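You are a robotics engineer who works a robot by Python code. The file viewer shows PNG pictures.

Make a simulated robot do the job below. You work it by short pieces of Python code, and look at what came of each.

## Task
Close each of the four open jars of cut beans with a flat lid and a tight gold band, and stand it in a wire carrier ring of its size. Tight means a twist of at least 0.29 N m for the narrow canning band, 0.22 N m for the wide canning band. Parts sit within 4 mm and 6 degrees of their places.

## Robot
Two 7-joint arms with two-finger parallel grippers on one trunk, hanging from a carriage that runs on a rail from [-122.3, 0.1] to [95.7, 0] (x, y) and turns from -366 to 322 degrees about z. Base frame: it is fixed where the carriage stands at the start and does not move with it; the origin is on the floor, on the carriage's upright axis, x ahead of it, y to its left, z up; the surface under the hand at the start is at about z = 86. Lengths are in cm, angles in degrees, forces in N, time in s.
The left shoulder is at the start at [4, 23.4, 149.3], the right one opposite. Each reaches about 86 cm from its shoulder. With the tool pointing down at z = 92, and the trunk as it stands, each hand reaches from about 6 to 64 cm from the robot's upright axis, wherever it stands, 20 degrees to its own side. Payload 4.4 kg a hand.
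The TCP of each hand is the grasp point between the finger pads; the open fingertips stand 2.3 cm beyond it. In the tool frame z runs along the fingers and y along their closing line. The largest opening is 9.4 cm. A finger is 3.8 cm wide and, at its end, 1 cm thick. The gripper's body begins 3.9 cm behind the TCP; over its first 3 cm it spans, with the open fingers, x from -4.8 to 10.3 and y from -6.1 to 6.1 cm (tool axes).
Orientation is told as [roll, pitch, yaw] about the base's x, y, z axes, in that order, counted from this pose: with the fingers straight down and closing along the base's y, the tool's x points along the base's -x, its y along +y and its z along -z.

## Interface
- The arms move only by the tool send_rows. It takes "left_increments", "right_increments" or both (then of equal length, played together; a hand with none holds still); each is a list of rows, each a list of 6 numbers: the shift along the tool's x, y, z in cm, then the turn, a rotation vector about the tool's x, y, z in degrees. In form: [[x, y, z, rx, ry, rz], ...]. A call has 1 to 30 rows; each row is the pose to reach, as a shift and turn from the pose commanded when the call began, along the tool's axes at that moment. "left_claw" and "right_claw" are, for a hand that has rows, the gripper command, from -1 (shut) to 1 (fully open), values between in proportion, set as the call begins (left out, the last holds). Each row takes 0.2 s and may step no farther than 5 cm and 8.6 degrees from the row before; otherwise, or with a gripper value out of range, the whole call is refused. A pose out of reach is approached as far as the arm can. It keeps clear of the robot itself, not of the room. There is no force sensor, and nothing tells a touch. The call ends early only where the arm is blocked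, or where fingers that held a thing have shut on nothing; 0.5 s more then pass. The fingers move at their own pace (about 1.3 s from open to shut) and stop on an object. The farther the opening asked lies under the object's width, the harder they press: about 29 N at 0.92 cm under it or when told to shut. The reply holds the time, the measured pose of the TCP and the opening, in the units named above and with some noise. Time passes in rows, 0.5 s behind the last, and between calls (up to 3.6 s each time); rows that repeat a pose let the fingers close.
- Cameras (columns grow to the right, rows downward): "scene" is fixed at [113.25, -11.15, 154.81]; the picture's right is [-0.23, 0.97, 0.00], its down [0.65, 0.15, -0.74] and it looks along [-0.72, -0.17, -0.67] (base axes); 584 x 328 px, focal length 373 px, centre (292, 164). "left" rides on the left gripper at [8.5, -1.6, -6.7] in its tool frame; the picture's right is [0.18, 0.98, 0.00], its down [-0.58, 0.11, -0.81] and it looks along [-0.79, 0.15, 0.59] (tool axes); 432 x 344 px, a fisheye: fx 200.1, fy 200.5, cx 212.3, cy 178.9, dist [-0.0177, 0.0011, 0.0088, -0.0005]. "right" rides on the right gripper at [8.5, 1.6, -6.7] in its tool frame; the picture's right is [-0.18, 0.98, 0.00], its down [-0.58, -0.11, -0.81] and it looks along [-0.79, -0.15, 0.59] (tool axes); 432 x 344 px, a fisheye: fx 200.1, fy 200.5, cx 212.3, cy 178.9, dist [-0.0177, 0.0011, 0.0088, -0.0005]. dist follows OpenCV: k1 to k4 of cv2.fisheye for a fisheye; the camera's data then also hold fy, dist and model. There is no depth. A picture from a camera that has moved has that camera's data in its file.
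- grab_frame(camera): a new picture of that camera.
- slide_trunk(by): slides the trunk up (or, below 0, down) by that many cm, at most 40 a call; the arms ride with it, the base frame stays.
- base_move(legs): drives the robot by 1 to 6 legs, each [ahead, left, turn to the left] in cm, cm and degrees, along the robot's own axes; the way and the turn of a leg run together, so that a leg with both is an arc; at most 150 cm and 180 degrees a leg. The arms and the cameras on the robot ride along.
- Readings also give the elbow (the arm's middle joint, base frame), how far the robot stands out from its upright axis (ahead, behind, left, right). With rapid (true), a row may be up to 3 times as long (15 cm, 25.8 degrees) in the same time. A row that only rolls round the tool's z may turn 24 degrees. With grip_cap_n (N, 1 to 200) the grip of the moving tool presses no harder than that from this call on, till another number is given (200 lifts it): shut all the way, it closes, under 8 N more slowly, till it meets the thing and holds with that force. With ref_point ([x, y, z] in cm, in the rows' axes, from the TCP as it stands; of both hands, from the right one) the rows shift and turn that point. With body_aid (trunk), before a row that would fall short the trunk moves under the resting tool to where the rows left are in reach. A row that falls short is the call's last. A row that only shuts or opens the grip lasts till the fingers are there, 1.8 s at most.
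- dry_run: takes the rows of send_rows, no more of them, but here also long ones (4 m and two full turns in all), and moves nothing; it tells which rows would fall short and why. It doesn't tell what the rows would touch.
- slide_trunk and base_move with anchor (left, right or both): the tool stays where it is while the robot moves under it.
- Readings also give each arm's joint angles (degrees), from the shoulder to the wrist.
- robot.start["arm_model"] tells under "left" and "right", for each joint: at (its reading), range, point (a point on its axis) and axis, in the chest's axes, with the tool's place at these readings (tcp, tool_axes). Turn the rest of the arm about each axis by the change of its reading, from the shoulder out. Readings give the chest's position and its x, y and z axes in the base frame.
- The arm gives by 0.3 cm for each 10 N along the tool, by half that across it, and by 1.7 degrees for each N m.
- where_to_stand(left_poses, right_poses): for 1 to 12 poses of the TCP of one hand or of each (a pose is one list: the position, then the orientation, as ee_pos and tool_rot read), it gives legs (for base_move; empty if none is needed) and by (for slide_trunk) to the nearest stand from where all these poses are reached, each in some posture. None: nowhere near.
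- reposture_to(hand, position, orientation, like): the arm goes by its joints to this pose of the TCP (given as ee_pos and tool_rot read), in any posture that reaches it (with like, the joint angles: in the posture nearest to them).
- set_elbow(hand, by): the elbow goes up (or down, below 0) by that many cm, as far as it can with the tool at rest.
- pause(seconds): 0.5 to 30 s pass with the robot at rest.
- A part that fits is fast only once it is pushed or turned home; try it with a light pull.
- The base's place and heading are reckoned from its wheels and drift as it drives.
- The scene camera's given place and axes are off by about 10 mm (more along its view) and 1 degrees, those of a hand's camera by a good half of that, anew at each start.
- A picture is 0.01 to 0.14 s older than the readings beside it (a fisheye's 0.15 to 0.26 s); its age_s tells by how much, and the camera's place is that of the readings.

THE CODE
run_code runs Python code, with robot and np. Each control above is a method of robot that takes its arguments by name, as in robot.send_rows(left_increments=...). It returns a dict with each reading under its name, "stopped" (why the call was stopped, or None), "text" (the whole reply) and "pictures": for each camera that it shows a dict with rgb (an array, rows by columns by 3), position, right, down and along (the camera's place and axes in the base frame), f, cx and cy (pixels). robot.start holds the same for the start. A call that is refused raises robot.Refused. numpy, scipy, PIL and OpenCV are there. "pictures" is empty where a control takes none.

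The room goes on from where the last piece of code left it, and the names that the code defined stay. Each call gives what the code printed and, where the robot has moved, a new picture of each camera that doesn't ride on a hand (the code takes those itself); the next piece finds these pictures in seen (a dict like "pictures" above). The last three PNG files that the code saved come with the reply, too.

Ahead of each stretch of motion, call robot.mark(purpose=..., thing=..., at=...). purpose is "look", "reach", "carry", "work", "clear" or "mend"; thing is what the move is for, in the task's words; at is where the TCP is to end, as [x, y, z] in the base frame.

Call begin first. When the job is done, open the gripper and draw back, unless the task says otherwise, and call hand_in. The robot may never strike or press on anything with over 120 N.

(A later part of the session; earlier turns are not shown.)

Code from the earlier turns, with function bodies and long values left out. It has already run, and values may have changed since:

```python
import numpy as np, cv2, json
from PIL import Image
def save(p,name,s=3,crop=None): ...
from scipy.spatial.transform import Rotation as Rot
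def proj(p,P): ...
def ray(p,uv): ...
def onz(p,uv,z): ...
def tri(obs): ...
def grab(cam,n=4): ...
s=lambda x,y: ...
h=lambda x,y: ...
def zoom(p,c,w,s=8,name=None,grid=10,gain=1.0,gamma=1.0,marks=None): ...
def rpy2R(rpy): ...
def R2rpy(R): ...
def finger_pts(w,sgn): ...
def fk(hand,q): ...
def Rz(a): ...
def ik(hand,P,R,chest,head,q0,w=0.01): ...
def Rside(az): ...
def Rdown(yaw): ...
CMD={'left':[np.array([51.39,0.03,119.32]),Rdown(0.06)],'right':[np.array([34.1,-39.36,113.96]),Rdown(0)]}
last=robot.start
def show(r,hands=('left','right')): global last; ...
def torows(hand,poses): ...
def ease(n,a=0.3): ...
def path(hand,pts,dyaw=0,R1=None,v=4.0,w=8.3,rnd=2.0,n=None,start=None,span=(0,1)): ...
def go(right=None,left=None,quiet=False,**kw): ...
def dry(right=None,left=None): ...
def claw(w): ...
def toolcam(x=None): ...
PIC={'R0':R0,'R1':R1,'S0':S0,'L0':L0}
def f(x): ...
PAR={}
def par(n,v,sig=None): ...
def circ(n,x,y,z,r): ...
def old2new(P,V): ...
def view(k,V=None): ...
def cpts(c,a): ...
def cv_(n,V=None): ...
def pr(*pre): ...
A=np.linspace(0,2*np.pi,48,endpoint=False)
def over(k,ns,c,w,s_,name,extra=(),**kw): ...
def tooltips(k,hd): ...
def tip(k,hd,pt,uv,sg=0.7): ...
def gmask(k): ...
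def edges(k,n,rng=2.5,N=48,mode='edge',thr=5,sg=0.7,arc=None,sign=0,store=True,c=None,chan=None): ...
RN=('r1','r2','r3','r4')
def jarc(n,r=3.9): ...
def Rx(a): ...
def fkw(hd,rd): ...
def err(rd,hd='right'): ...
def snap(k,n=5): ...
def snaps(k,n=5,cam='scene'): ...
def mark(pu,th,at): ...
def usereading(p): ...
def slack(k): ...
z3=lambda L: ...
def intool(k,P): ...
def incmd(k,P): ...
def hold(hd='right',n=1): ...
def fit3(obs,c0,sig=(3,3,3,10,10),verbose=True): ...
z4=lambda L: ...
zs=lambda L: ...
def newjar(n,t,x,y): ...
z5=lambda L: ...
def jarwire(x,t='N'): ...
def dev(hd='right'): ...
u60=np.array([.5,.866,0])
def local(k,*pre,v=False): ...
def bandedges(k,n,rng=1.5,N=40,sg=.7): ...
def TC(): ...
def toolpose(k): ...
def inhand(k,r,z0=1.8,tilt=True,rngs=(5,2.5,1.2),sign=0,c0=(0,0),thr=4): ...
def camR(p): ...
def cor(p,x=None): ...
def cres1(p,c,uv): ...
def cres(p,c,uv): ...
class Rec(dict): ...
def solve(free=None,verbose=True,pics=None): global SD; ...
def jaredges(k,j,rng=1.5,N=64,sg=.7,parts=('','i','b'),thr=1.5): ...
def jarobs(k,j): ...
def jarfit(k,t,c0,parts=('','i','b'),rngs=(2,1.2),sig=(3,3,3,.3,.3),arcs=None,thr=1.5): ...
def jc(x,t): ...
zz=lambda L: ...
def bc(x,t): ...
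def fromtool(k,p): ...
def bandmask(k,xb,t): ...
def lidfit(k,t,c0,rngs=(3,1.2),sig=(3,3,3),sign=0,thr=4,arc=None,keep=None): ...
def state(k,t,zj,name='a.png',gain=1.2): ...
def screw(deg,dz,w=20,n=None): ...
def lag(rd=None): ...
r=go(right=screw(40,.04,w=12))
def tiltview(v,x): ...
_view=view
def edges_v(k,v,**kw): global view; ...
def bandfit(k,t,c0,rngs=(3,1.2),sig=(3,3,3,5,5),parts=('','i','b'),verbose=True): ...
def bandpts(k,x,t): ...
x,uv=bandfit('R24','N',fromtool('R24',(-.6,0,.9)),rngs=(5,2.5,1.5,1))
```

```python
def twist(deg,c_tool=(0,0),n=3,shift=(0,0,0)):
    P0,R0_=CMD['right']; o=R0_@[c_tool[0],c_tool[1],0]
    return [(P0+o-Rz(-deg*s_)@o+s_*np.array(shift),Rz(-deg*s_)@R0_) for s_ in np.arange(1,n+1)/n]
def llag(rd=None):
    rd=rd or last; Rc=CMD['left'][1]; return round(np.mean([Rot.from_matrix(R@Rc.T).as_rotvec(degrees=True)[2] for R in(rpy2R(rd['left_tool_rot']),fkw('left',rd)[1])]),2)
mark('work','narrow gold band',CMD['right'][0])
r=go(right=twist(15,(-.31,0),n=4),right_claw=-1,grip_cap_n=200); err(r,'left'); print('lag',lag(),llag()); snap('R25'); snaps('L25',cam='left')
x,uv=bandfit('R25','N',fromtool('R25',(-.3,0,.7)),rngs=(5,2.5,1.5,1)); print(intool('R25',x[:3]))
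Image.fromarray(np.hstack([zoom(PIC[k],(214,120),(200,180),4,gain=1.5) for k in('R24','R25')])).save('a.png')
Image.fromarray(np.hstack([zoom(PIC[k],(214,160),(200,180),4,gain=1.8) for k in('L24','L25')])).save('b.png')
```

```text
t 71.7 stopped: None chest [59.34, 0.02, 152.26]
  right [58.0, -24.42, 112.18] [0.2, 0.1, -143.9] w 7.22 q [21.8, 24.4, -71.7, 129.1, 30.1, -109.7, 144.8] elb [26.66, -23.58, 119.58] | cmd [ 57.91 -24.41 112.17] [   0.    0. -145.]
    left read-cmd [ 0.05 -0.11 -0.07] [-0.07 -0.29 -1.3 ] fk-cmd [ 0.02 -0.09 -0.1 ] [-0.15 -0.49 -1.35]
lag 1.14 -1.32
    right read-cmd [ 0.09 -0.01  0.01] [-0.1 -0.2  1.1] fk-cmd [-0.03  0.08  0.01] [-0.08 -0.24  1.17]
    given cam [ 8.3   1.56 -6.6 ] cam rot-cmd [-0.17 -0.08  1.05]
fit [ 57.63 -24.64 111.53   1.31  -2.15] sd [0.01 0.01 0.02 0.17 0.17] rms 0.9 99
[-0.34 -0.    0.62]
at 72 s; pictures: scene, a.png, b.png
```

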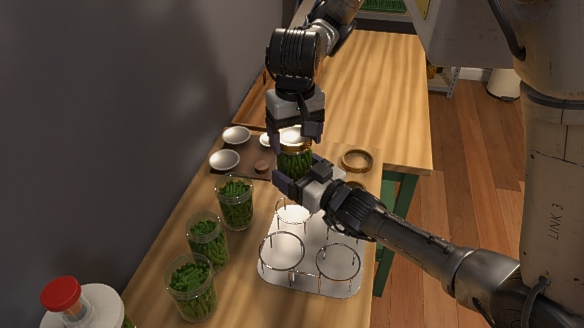

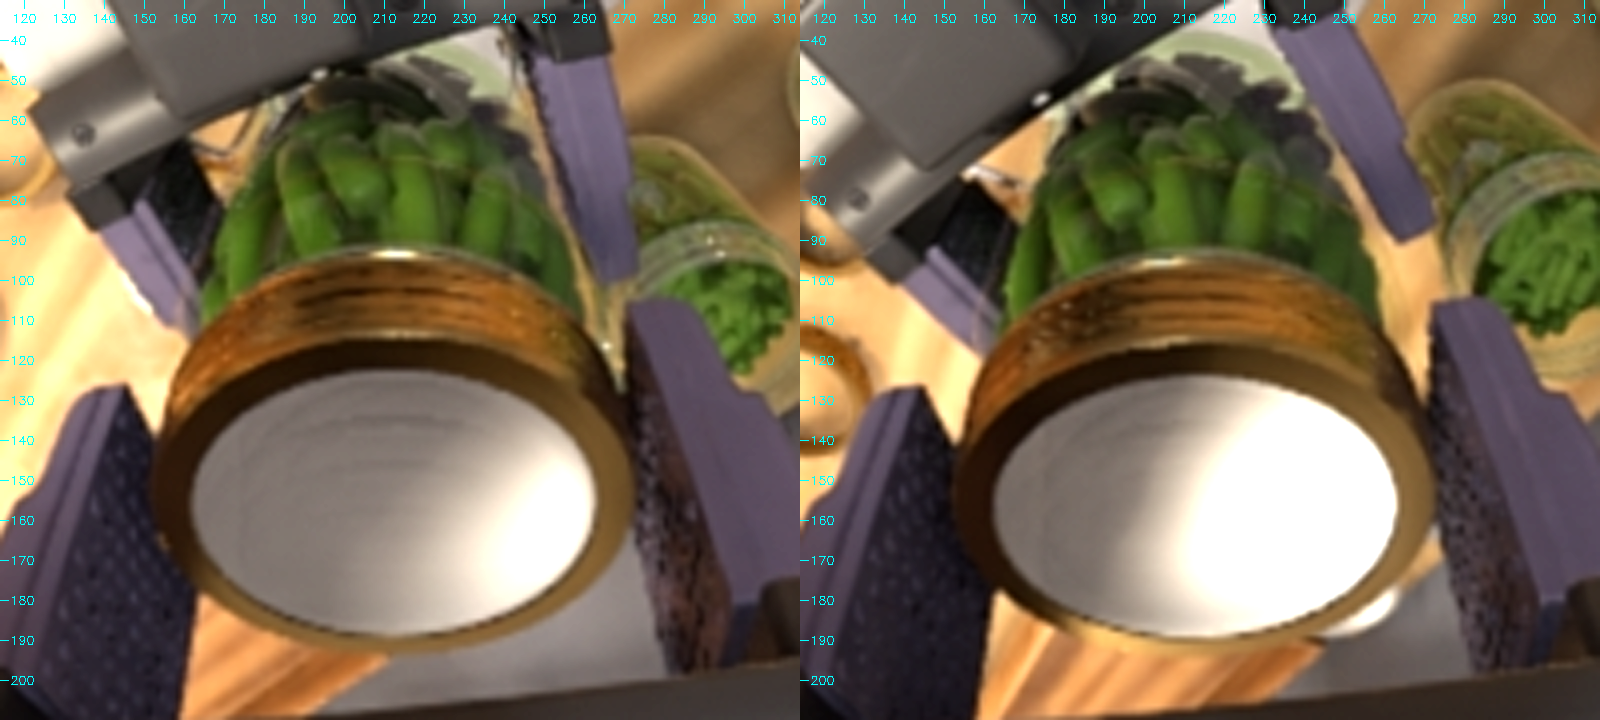

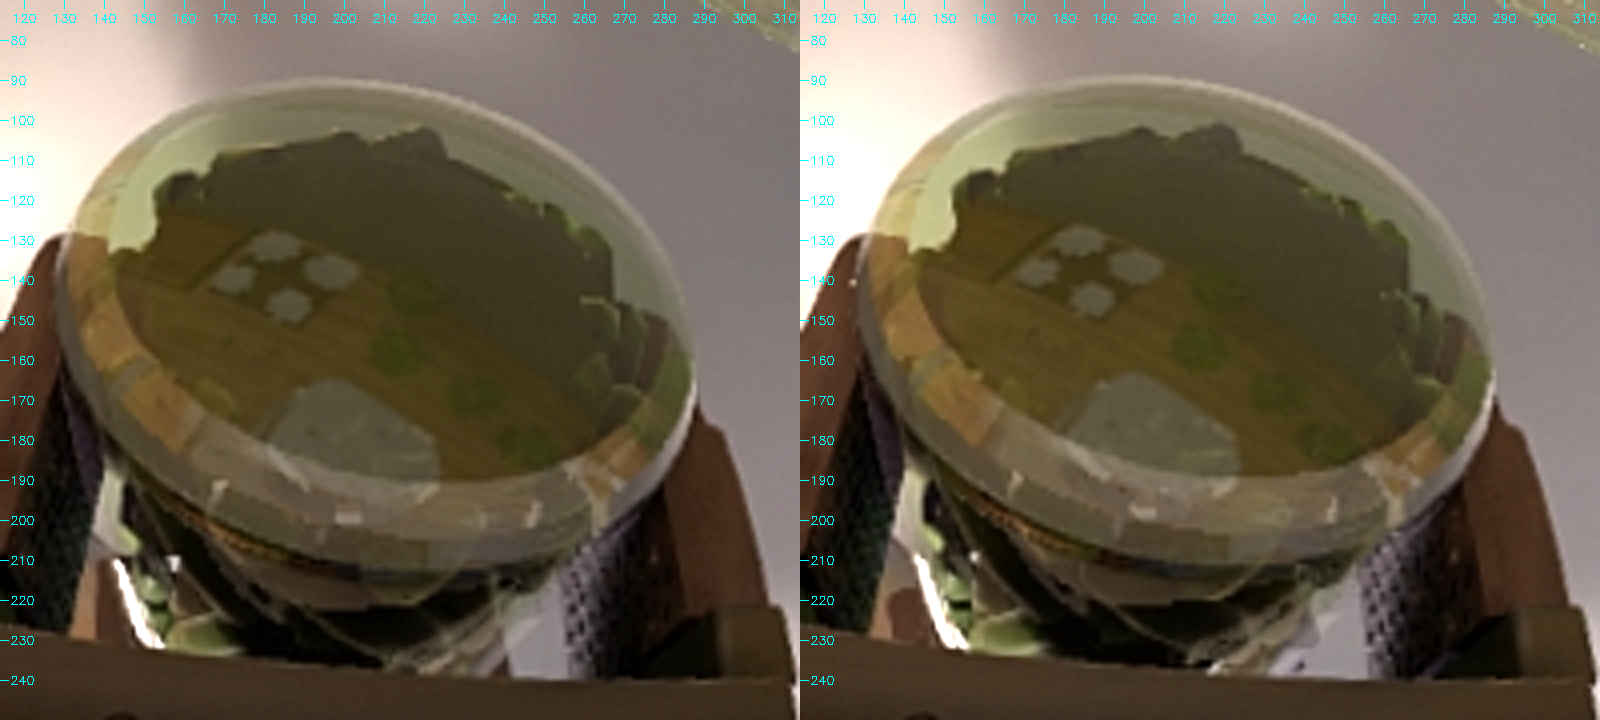

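```python
G=CMD['right'][0]+[0,0,.5]
mark('work','narrow gold band, light pull',G)
z0=last['left_ee_pos'][2]
r=go(right=[(G,Rz(1.5)@CMD['right'][1])]); err(r,'left'); snap('R26')
x,uv=bandfit('R26','N',fromtool('R26',(-.3,0,.7)),rngs=(5,2.5,1.5,1)); print(intool('R26',x[:3]),'left rose',r['left_ee_pos'][2]-z0)
Image.fromarray(np.hstack([zoom(PIC[k],(214,110),(130,110),6,gain=1.5) for k in('R25','R26')])).save('a.png')
```

```text
t 72.4 stopped: None chest [59.35, 0.02, 152.26]
  right [57.88, -24.34, 112.34] [0.3, -0.1, -143.3] w 7.18 q [22.1, 24.3, -71.7, 129.3, 30.3, -110.2, 144.4] elb [26.62, -23.41, 119.73] | cmd [ 57.91 -24.41 112.67] [   0.     0.  -143.5]
    left read-cmd [ 0.03 -0.14  0.04] [-0.22 -0.2  -0.5 ] fk-cmd [-0.01 -0.13  0.09] [-0.16 -0.27 -0.48]
    right read-cmd [-0.03  0.07 -0.33] [-0.3 -0.1  0.2] fk-cmd [-0.02 -0.01 -0.25] [-0.22 -0.06  0.27]
    given cam [ 8.29  1.79 -6.7 ] cam rot-cmd [-0.29  0.04  0.21]
fit [ 57.58 -24.68 111.77   1.47  -1.97] sd [0.01 0.01 0.02 0.18 0.17] rms 0.99 102
[-0.35 -0.01  0.6 ] left rose 0.10999999999999943
at 72 s; pictures: scene, a.png
```

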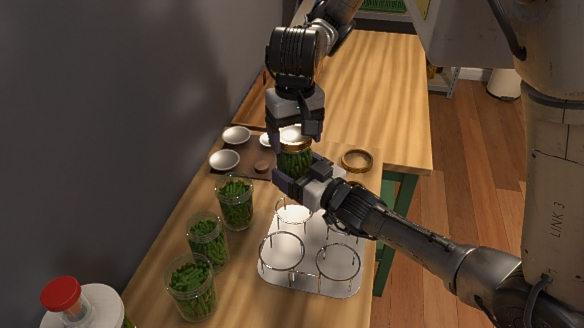

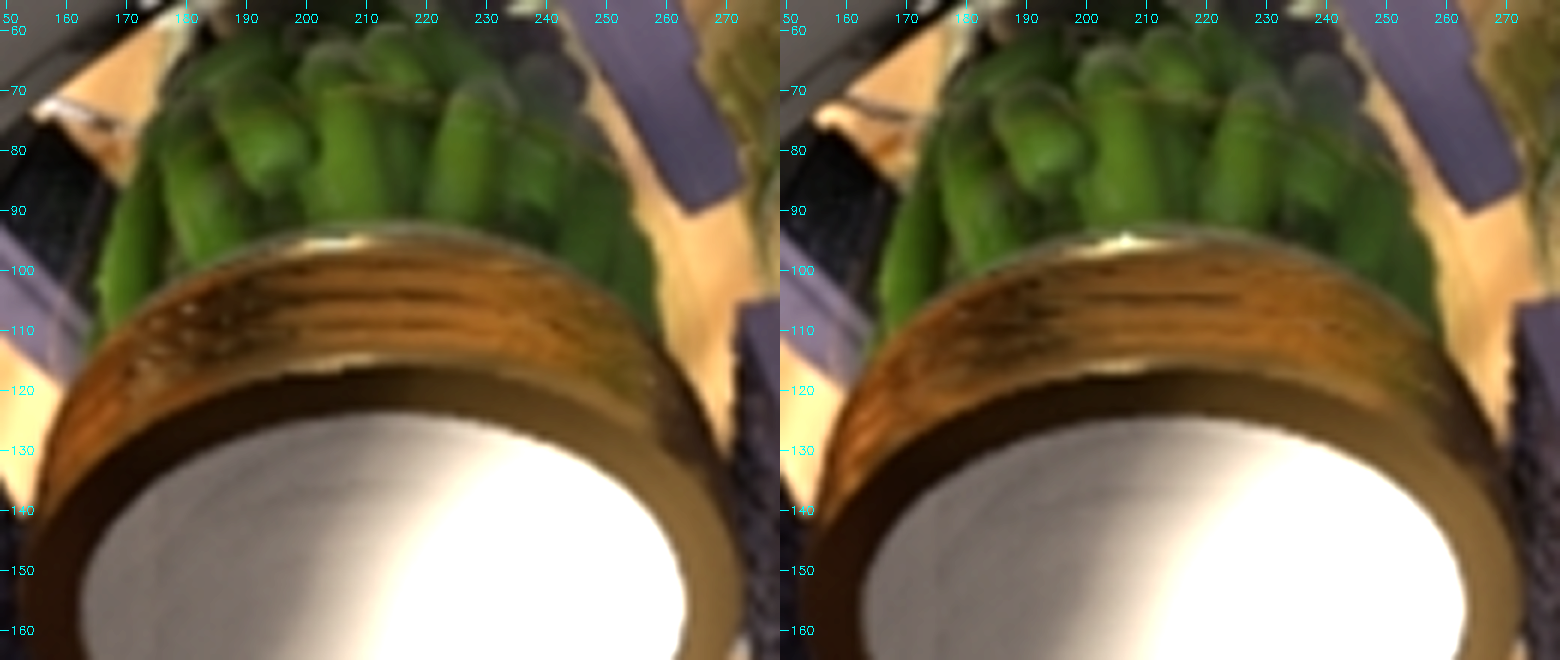

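```python
def ring(n): return np.array(cv_(n)[:3])
def lpre(n,z=104.3,back=9.8): c=ring(n); return np.array([c[0]-.15,c[1],z])+back*u60
mark('clear','narrow jar of cut beans',lpre('r3'))
go(left=hold('left'),left_claw=1)
P0=CMD['left'][0]
pl=path('left',[P0+8.5*u60+[0,0,1],lpre('r3')],v=3,rnd=1.2); dry(left=pl)
go(left=pl); snap('R27')
x,uv=bandfit('R27','N',fromtool('R27',(-.35,0,.6)),rngs=(5,2.5,1.5,1)); Bt=intool('R27',x[:3]); print(Bt)
def upright(x): return Rot.from_rotvec([-x[3],-x[4],0],degrees=True).as_matrix()@CMD['right'][1]
Ru=Rz(12)@upright(x); c=ring('r1'); G=np.array([c[0],c[1],92.0+12.85])-Ru@Bt
mark('carry','closed narrow jar, to its carrier ring',G-[0,0,6])
pp=path('right',[G],R1=Ru,v=1.8); dry(right=pp)
go(right=pp); snap('R28'); snaps('S28'); snaps('L28',cam='left')
x,uv=bandfit('R28','N',fromtool('R28',Bt),rngs=(2.5,1.5,1)); print(intool('R28',x[:3]))
def jarwire(x,t='N'):
    R=Rot.from_rotvec([x[3],x[4],0],degrees=True).as_matrix()
    L=((-3.5,3.85),(-12.4,3.75)) if t=='N' else ((-2.8,4.05),(-11.3,3.6))
    return np.vstack([cpts([0,0,dz,r],A) for dz,r in L])@R.T+x[:3]
W=jarwire(x)
over('R28',RN,(216,100),(240,200),5,'a.png',extra=[(proj(view('R28'),W),(0,0,255))]); over('S28',RN,(300,200),(130,120),9,'b.png',extra=[(proj(view('S28'),W),(0,0,255))]);
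```

```text
t 73.1 stopped: None chest [59.35, 0.01, 152.26]
  left [58.22, -23.83, 102.95] [-3.3, -89.8, -116.8] w 9.4 q [-21.0, 11.6, -47.7, 92.9, 25.3, 22.7, -31.6] elb [86.59, 11.56, 116.82] | cmd [ 58.13 -23.84 103.  ] [-120.  -90.    0.]
dry [9] every row is in reach
t 75.3 stopped: None chest [59.35, 0.01, 152.3]
  left [74.52, -16.23, 104.46] [-2.4, -89.7, -117.6] w 9.4 q [-30.2, 36.2, -44.0, 104.8, 29.2, 33.8, -23.7] elb [101.11, 16.51, 123.75] | cmd [ 74.34 -16.09 104.3 ] [-120.  -90.    0.]
    right read-cmd [ 0.03 -0.05 -0.38] [ 0. -0. -0.] fk-cmd [-0.11 -0.01 -0.18] [-0.04 -0.02 -0.02]
    given cam [ 8.29  1.49 -6.8 ] cam rot-cmd [-0.04  0.04  0.02]
fit [ 57.55 -24.67 111.79   1.61  -2.03] sd [0.01 0.01 0.02 0.18 0.16] rms 0.98 104
[-0.34 -0.01  0.59]
dry [6] every row is in reach
t 77.0 stopped: None chest [59.35, 0.01, 152.26]
  right [58.23, -24.45, 105.33] [-0.1, -2.6, -131.5] w 7.18 q [22.9, 25.3, -79.8, 119.2, 25.3, -99.3, 133.4] elb [25.93, -23.88, 119.82] | cmd [ 58.27 -24.3  105.42] [   0.09   -2.59 -131.5 ]
    right read-cmd [-0.04 -0.15 -0.09] [ 0.12  0.15 -0.01] fk-cmd [-0.26  0.02 -0.11] [ 0.1   0.22 -0.04]
    given cam [ 8.32  1.44 -6.63] cam rot-cmd [ 0.05  0.19 -0.08]
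fit [ 57.81 -24.73 104.69  -0.25   0.08] sd [0.01 0.01 0.02 0.19 0.17] rms 0.97 105
[-0.38 -0.02  0.63]
at 77 s; pictures: scene, a.png, b.png
```

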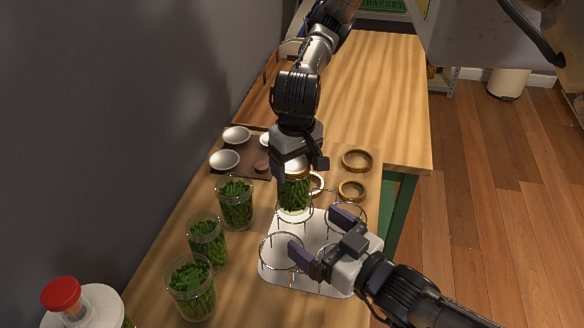

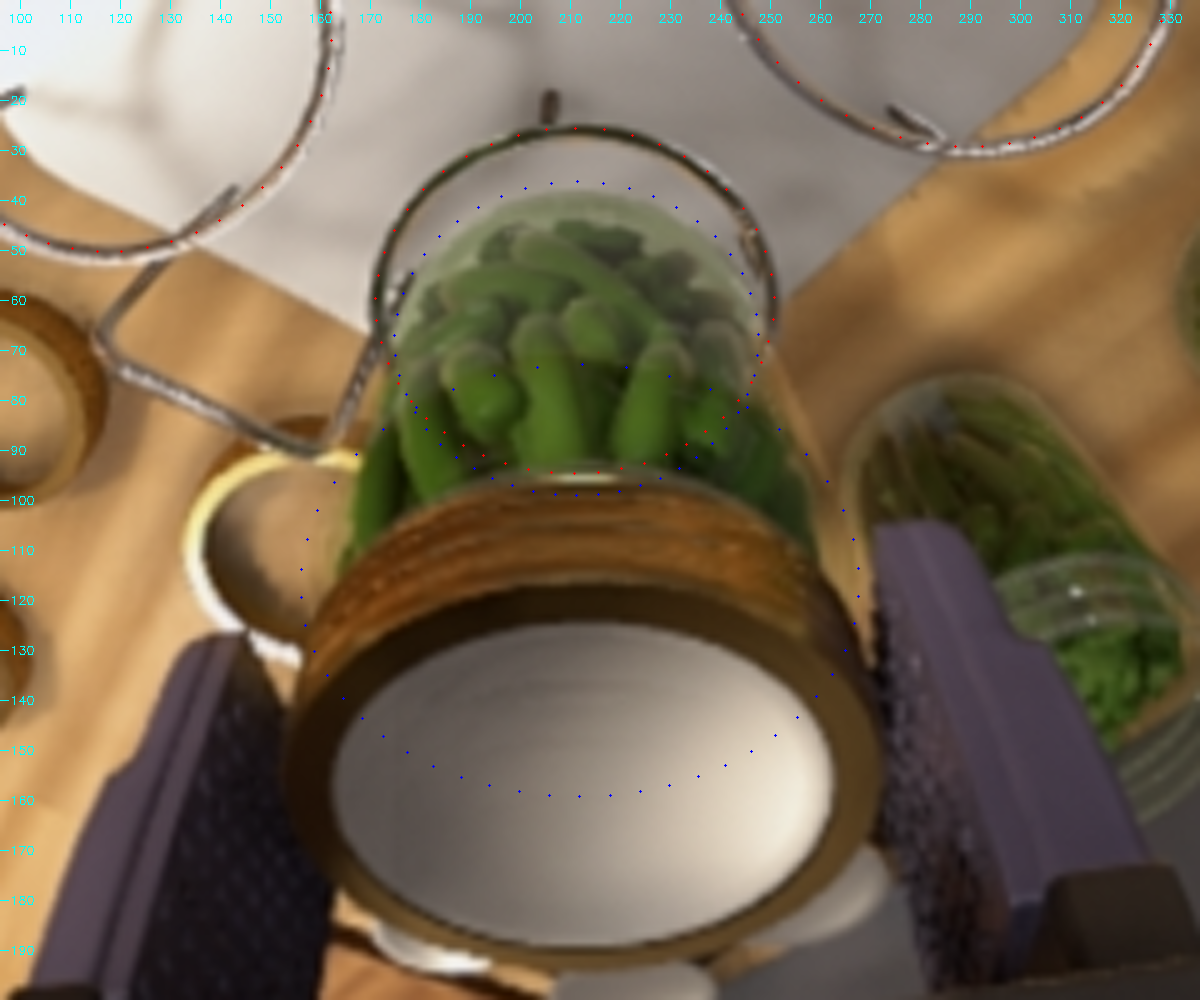

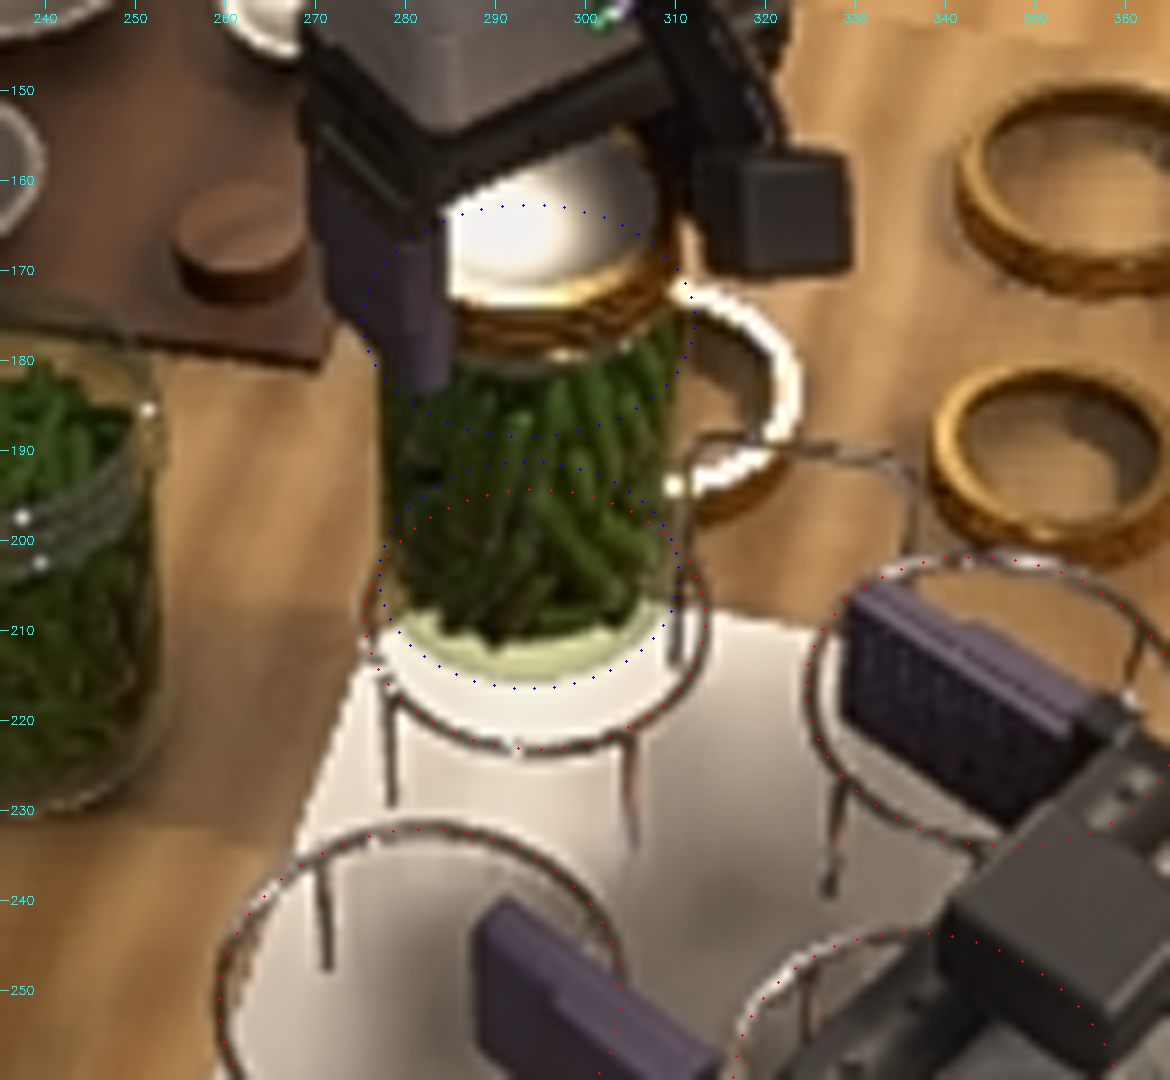

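```python
for k,j in(('R3','j1'),('R7','j5'),('R8','j6')):
    c=cv_(j); cc=[c[0],c[1],c[2]-12.15,3.65]
    for rng in(2.5,1.2):
        uv=edges(k,None,rng,N=80,arc=(0,70),c=cc,store=False,thr=1.5,sign=1,chan=(1,-.5,0))
        Q=onz(view(k),uv,cc[2]); rr=np.hypot(Q[:,0]-c[0],Q[:,1]-c[1]); cc[3]=np.median(rr)
    print(k,len(uv),cc[3],rr.std())
for n in('r1','r2','r3'): edges('R28',n,2,N=64,mode='ridge',sg=.8,arc=(0,75) if n=='r1' else None,thr=8)
local('R28'); pr('R28d')
x,_=bandfit('R28','N',fromtool('R28',Bt),rngs=(2.5,1.5,1))
def footfit(k,x,t,rf,dz,rngs=(3,1.2)):
    cc=[x[0],x[1],x[2]+dz,rf]; c0=cc[:3]
    for rng in rngs:
        uv=edges(k,None,rng,N=80,arc=(0,65),c=cc,store=False,thr=2,sign=1,chan=(0,0,1))
        cc[:3]=fit3([(view(k),0,rf,uv,.4)],c0,sig=(3,3,.005,.01,.01),verbose=False)[:3]
    return np.array(cc),uv
cf,uv=footfit('R28',x,'N',cc[3],-12.4); print('foot',cf,'ring',ring('r1'))
over('R28',['r1',list(cf)],(212,60),(110,100),10,'a.png',extra=[(uv,(0,0,255))]);
cs,uv=footfit('S28',x,'N',cc[3],-12.4,rngs=(2,1)); print('scene foot',cs)
over('L28',RN,(170,80),(260,160),5,'b.png',extra=[(proj(view('L28'),jarwire(x)),(0,0,255))]);
```

```text
R3 25 3.5261012232018203 0.07341945172402611
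R7 25 3.569938939853081 0.04558932544463309
R8 25 3.5634868458968247 0.04986675622382977
R28d0=0.07(0.04)  R28d1=0.04(0.04)  R28d2=0.04(0.04)  R28d3=0.10(0.09)  R28d4=0.04(0.09)  R28d5=0.14(0.08)
fit [ 57.89 -24.69 104.73  -0.15   0.13] sd [0.01 0.01 0.02 0.19 0.17] rms 0.98 105
foot [ 57.9  -24.83  92.33   3.56] ring [ 58.02 -24.57  90.98]
scene foot [ 57.91 -24.83  92.33   3.56]
at 77 s; pictures: a.png, b.png
```

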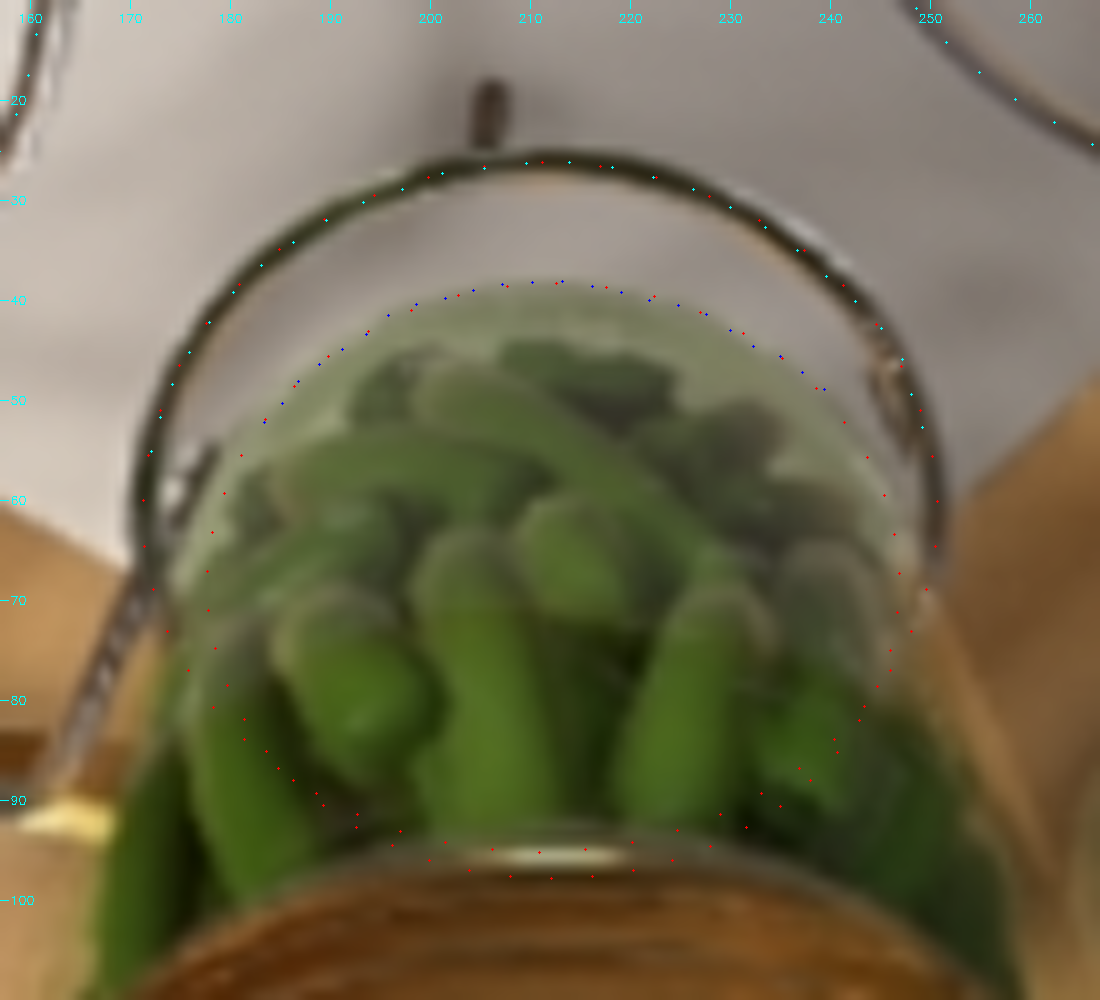

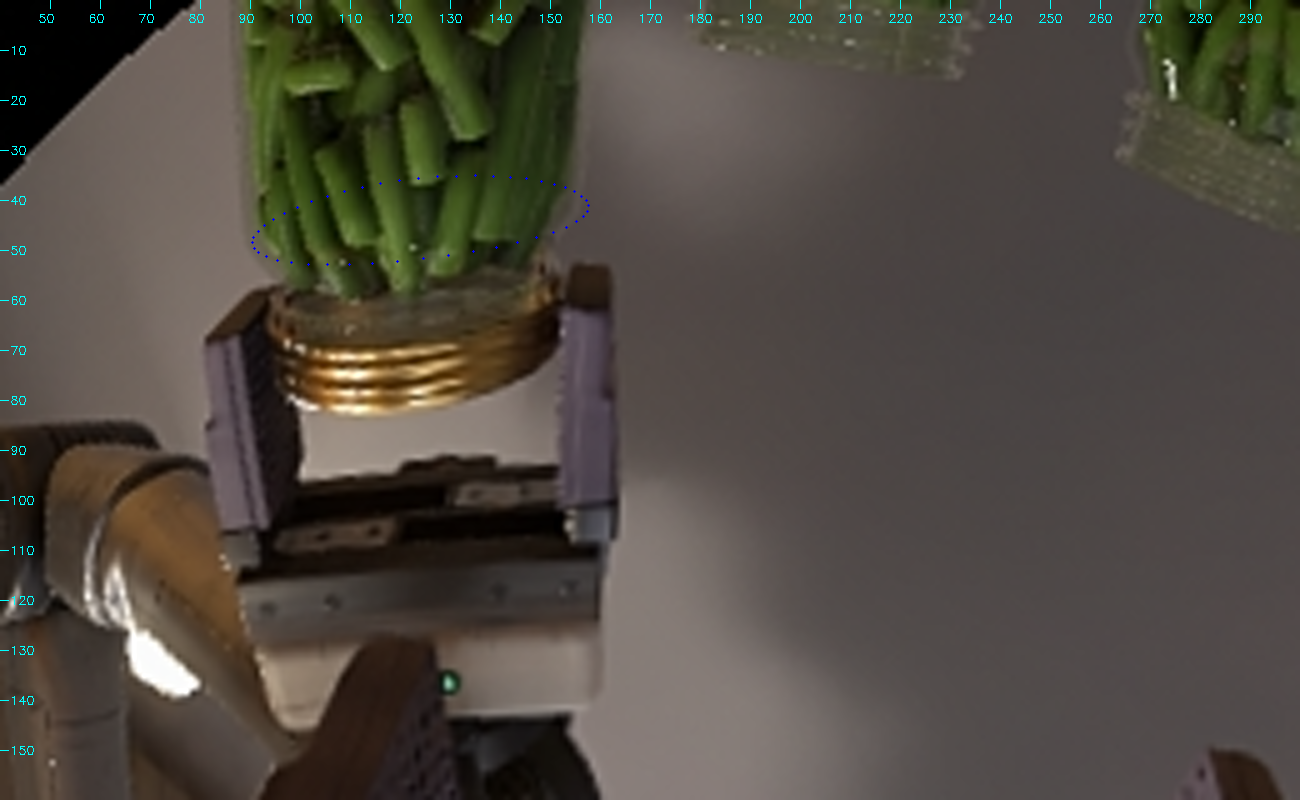

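```python
P0=CMD['right'][0].copy(); d=np.array([.12,.22,0]); G=P0+d-[0,0,6.05]
mark('carry','closed narrow jar, to its carrier ring',G)
r=go(right=path('right',[P0+d-[0,0,.4],P0+d-[0,0,1.8]],v=.6,rnd=.1)); err(r)
def dz(): return last['right_ee_pos'][2]-CMD['right'][0][2]
if dz()<.15:
    r=go(right=path('right',[G],v=1.0)); err(r)
snap('R29'); snaps('S29')
x,_=bandfit('R29','N',fromtool('R29',Bt),rngs=(2.5,1.5,1)); cf,uv=footfit('R29',x,'N',3.56,-12.4); print(cf,ring('r1'))
over('R29',RN+(list(cf),),(216,100),(240,200),5,'a.png'); over('S29',RN+(list(cf),),(300,200),(130,120),9,'b.png');
```

```text
t 78.5 stopped: None chest [59.36, 0.01, 152.26]
  right [58.44, -24.06, 103.55] [-0.1, -2.6, -131.5] w 7.18 q [22.0, 24.8, -80.3, 116.4, 24.0, -96.9, 132.7] elb [26.1, -22.91, 119.62] | cmd [ 58.39 -24.08 103.62] [   0.09   -2.59 -131.5 ]
    right read-cmd [ 0.05  0.02 -0.07] [ 0.12  0.15 -0.01] fk-cmd [-0.1  -0.04 -0.02] [ 0.1   0.19 -0.04]
t 79.9 stopped: None chest [59.33, 0.0, 152.28]
  right [58.41, -24.16, 99.77] [-0.2, -2.5, -131.5] w 7.18 q [20.8, 24.3, -81.7, 110.0, 22.2, -90.6, 131.5] elb [26.24, -22.42, 119.48] | cmd [ 58.39 -24.08  99.37] [   0.09   -2.59 -131.5 ]
    right read-cmd [ 0.02 -0.08  0.4 ] [ 0.26  0.16 -0.01] fk-cmd [-0.08  0.02  0.35] [ 0.19  0.   -0.04]
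    right read-cmd [ 0.02 -0.08  0.4 ] [ 0.26  0.16 -0.01] fk-cmd [-0.08  0.02  0.35] [ 0.19  0.   -0.04]
    given cam [ 8.3   1.57 -6.6 ] cam rot-cmd [ 0.08  0.08 -0.02]
fit [ 58.07 -24.46  99.15   0.31   0.19] sd [0.01 0.01 0.02 0.2  0.18] rms 1.11 99
[ 57.88 -24.56  86.75   3.56] [ 58.02 -24.57  90.98]
at 80 s; pictures: scene, a.png, b.png
```

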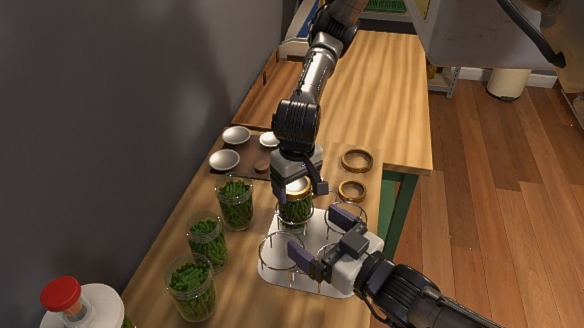

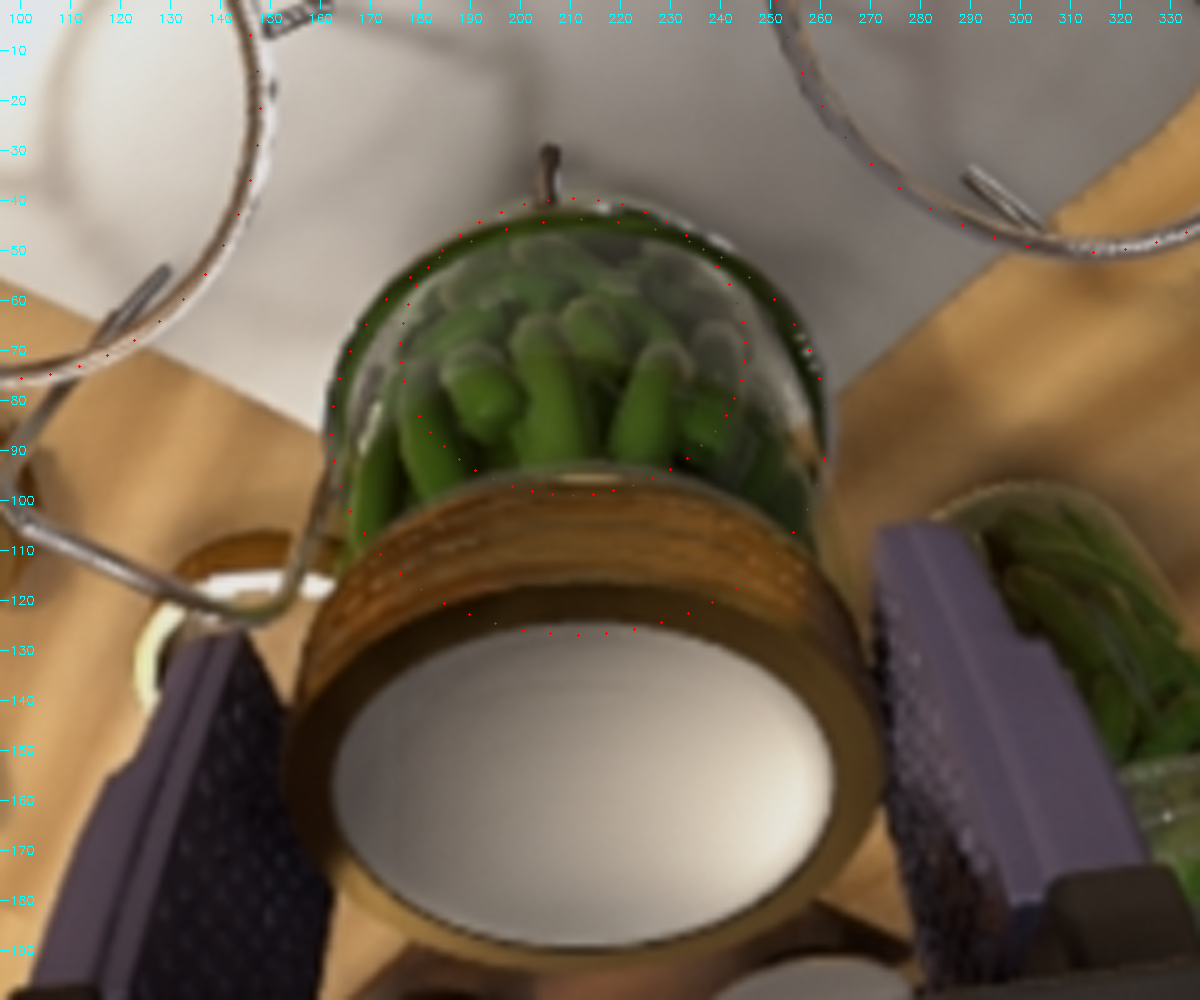

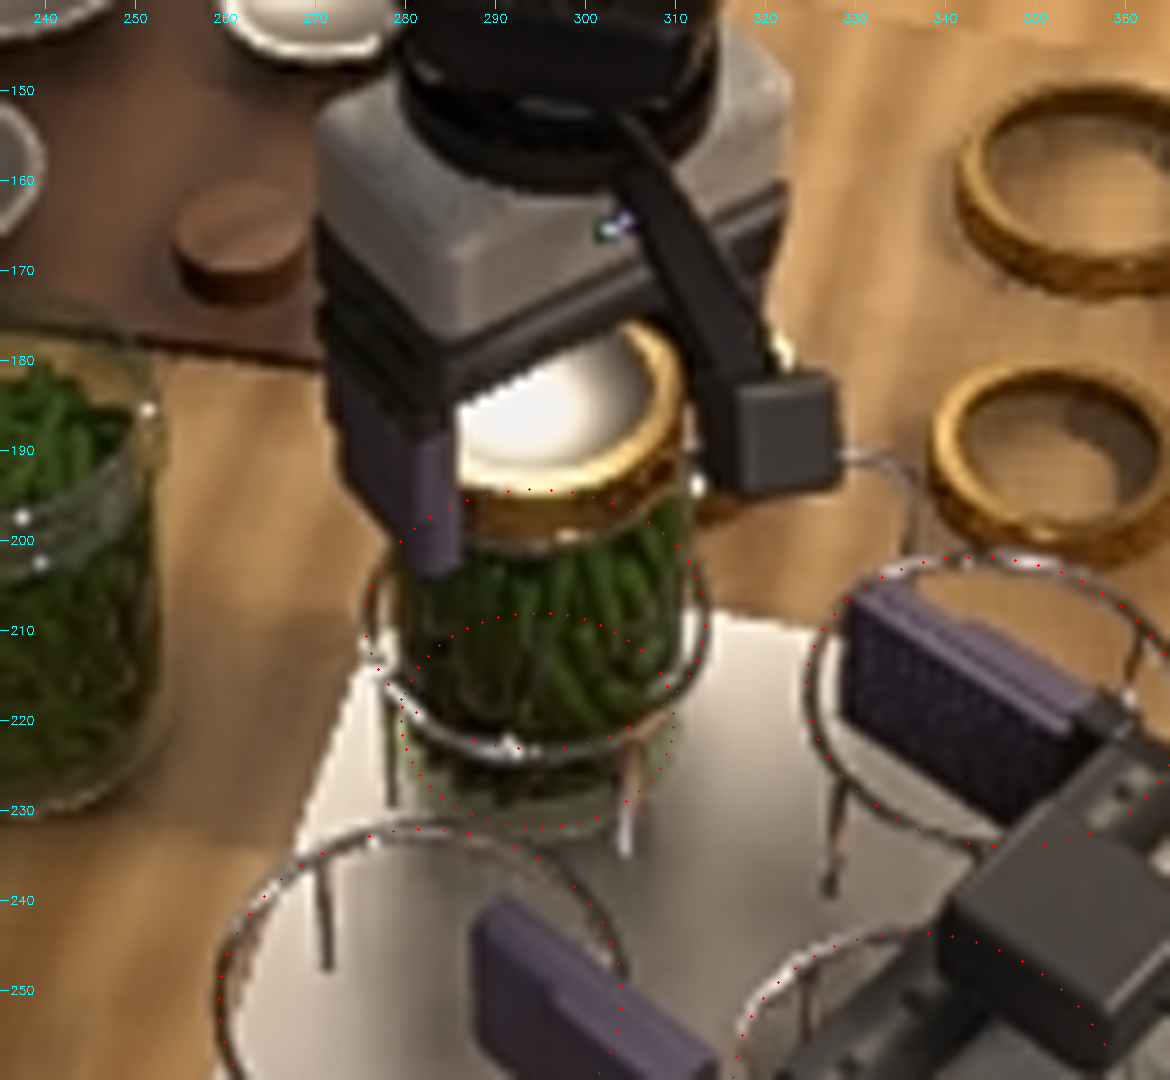

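```python
print('floor',tri([(view('S29'),(304.5,235)),(view('R29'),(206,30))]))
P0=CMD['right'][0].copy()
mark('clear','closed narrow jar',P0+[0,0,5])
go(right=hold(),right_claw=1)
Lc=np.array(cv_('LW2')[:3])
mark('reach','wide flat lid',Lc+[0,0,1.8])
pp=path('right',[P0+[0,0,5.2],(55,-35,104.5)],R1=Rdown(-105),v=3,rnd=1,span=(.2,1)); dry(right=pp)
go(right=pp); snap('R30'); snaps('S30'); snaps('L30',cam='left')
pp=path('right',[(45,-45.5,103),Lc+[0,0,4.5]],R1=Rdown(-90),v=3.5); dry(right=pp)
go(right=pp); snap('R31')
over('R30',['j2','j2i','j2b','j3','j3i','j3b','LW2'],(216,130),(432,260),3.5,'a.png');
xl,uvl=lidfit('R31','W',Lc,rngs=(4,2,1.2)); print(intool('R31',xl))
over('R31',[[*xl,PAR['LWr']],'LW1'],(216,130),(432,260),3.5,'b.png',extra=[(uvl,(0,255,255))]);
```

```text
floor (array([ 61.1 , -21.53,  85.94]), [0.01168934753235163, 0.011689347532354701])
t 80.9 stopped: None chest [59.35, 0.0, 152.24]
  right [58.44, -24.24, 99.34] [-0.1, -2.5, -131.5] w 9.42 q [20.7, 24.2, -81.8, 109.3, 22.0, -90.1, 131.3] elb [26.5, -22.11, 119.24] | cmd [ 58.39 -24.08  99.37] [   0.09   -2.59 -131.5 ]
dry [8] every row is in reach
t 83.0 stopped: None chest [59.35, 0.0, 152.29]
  right [54.91, -35.04, 104.47] [0.2, 0.2, -105.2] w 9.42 q [35.4, 31.7, -79.9, 109.6, 40.5, -85.8, 99.2] elb [23.19, -29.52, 125.57] | cmd [ 55.  -35.  104.5] [   0.    0. -105.]
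    right read-cmd [-0.09 -0.04 -0.03] [ 0.14 -0.25 -0.2 ] fk-cmd [-0.06  0.01  0.  ] [ 0.17 -0.27 -0.11]
    given cam [ 8.44  1.6  -6.67] cam rot-cmd [ 0.08 -0.29 -0.14]
dry [9] every row is in reach
t 85.1 stopped: None chest [59.35, 0.0, 152.26]
  right [43.26, -47.4, 92.86] [-0.1, 0.3, -90.3] w 9.42 q [37.3, 34.3, -79.7, 75.8, 50.8, -61.3, 56.8] elb [21.81, -30.17, 126.74] | cmd [ 43.29 -47.34  93.  ] [  0.   0. -90.]
    right read-cmd [-0.03 -0.06 -0.14] [ 0.3  0.1 -0.3] fk-cmd [-0.14 -0.07 -0.07] [ 0.27  0.1  -0.26]
    given cam [ 8.31  1.44 -6.72] cam rot-cmd [ 0.31  0.19 -0.27]
lid [ 43.27 -47.34  88.56] 95 median px 0.11
[0.12 0.1  4.33]
at 85 s; pictures: scene, a.png, b.png
```

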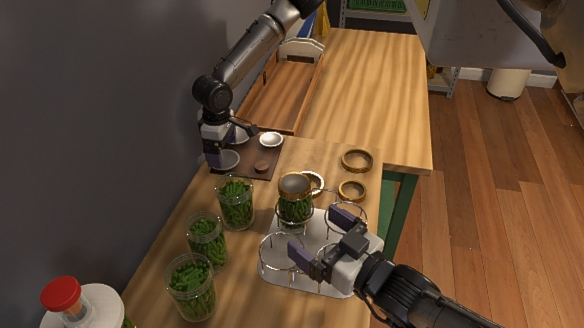

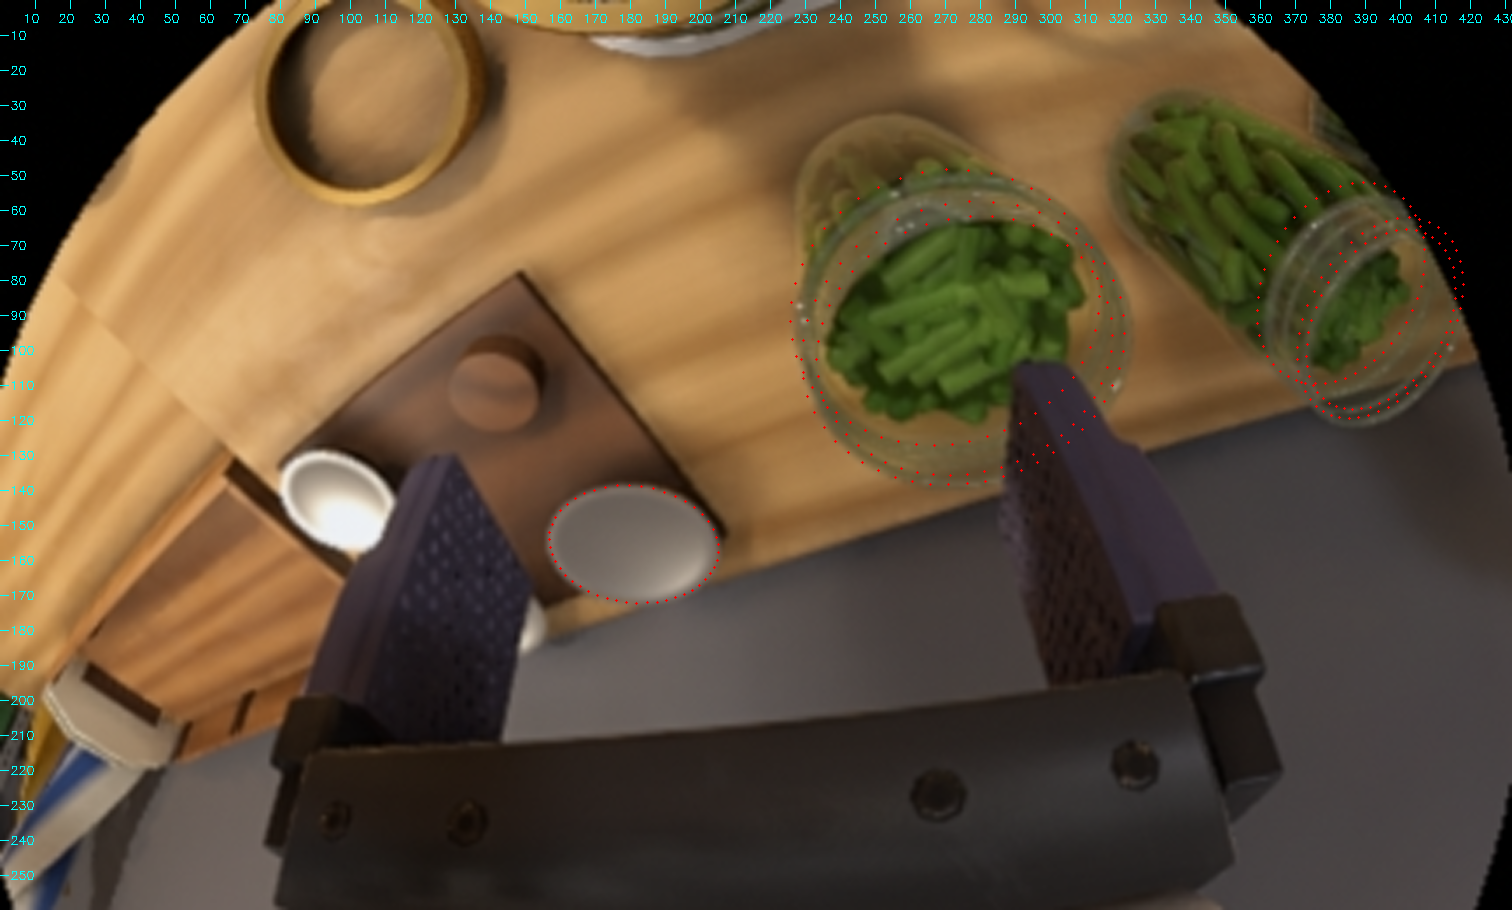

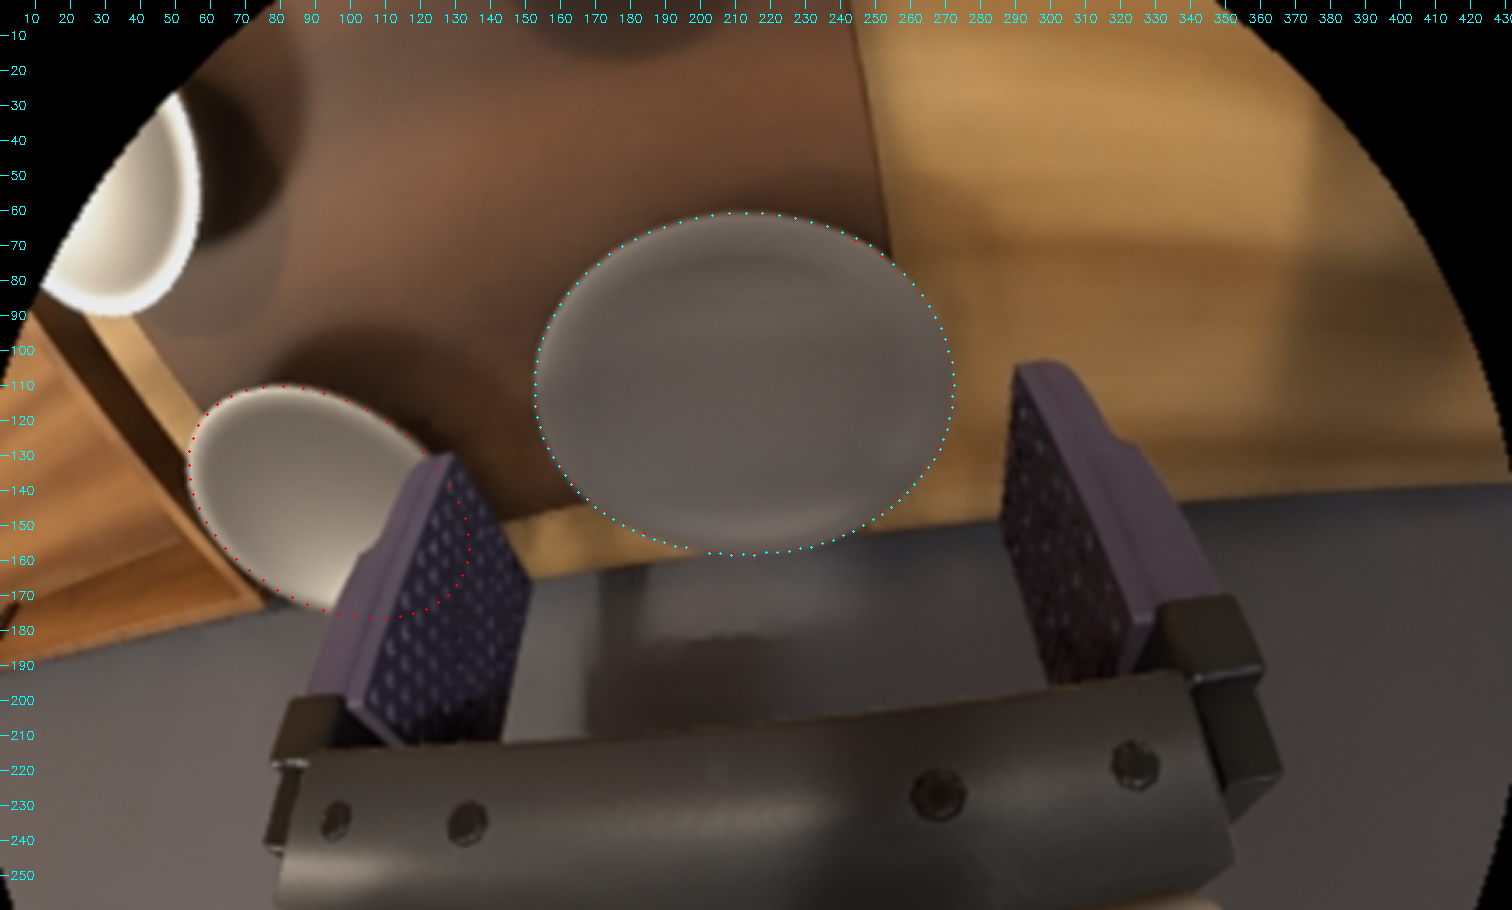

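```python
G=incmd('R31',xl)+[0,0,1.85]
mark('reach','wide flat lid',G)
r=go(right=path('right',[G],v=.9)); err(r)
if dev()<0.35: go(right=hold(),right_claw=-1,grip_cap_n=10)
snap('R32'); xl,uvl=lidfit('R32','W',fromtool('R32',(0,0,1.8)),rngs=(4,2,1.2)); Lt_=intool('R32',xl); print(Lt_)
over('R32',[[*xl,PAR['LWr']]],(216,130),(220,150),5,'a.png',extra=[(uvl,(0,255,255))]);
for n in('LN1','LW2'): edges('R30',n,2,N=32,sign=-1,sg=.5,chan=(0,.2,.8))
bandedges('R30','BW2',1.5); local('R30'); pr('R30d')
zoom(PIC['R30'],(275,90),(120,120),9,'b.png',gain=1.3);
zoom(PIC['R30'],(385,88),(80,90),12,'c.png',gain=1.3);
```

```text
t 86.4 stopped: None chest [59.44, -0.15, 152.24]
  right [43.42, -47.18, 90.48] [-0.1, 0.3, -90.3] w 9.42 q [36.9, 32.0, -81.3, 70.7, 51.2, -57.9, 55.7] elb [23.38, -30.4, 125.63] | cmd [ 43.39 -47.23  90.53] [  0.   0. -90.]
    right read-cmd [ 0.03  0.05 -0.05] [ 0.3  0.1 -0.3] fk-cmd [-0.02 -0.19  0.06] [ 0.21  0.06 -0.31]
t 87.7 stopped: None chest [59.44, -0.15, 152.24]
  right [43.41, -47.18, 90.45] [-0.2, 0.3, -90.1] w 8.19 q [36.9, 32.0, -81.3, 70.6, 51.2, -57.9, 55.5] elb [23.38, -30.4, 125.63] | cmd [ 43.39 -47.23  90.53] [  0.   0. -90.]
    right read-cmd [ 0.02  0.05 -0.08] [ 0.3  0.2 -0.1] fk-cmd [-0.08 -0.21  0.03] [ 0.21  0.13 -0.18]
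    given cam [ 8.24  1.42 -6.71] cam rot-cmd [ 0.17  0.08 -0.16]
lid [ 43.34 -47.34  88.68] 66 median px 0.15
[-0.02  0.02  1.8 ]
R30d0=0.02(0.04)  R30d1=0.02(0.05)  R30d2=0.02(0.04)  R30d3=-0.08(0.08)  R30d4=-0.07(0.08)  R30d5=0.01(0.06)
at 88 s; pictures: scene, a.png, b.png, c.png
```

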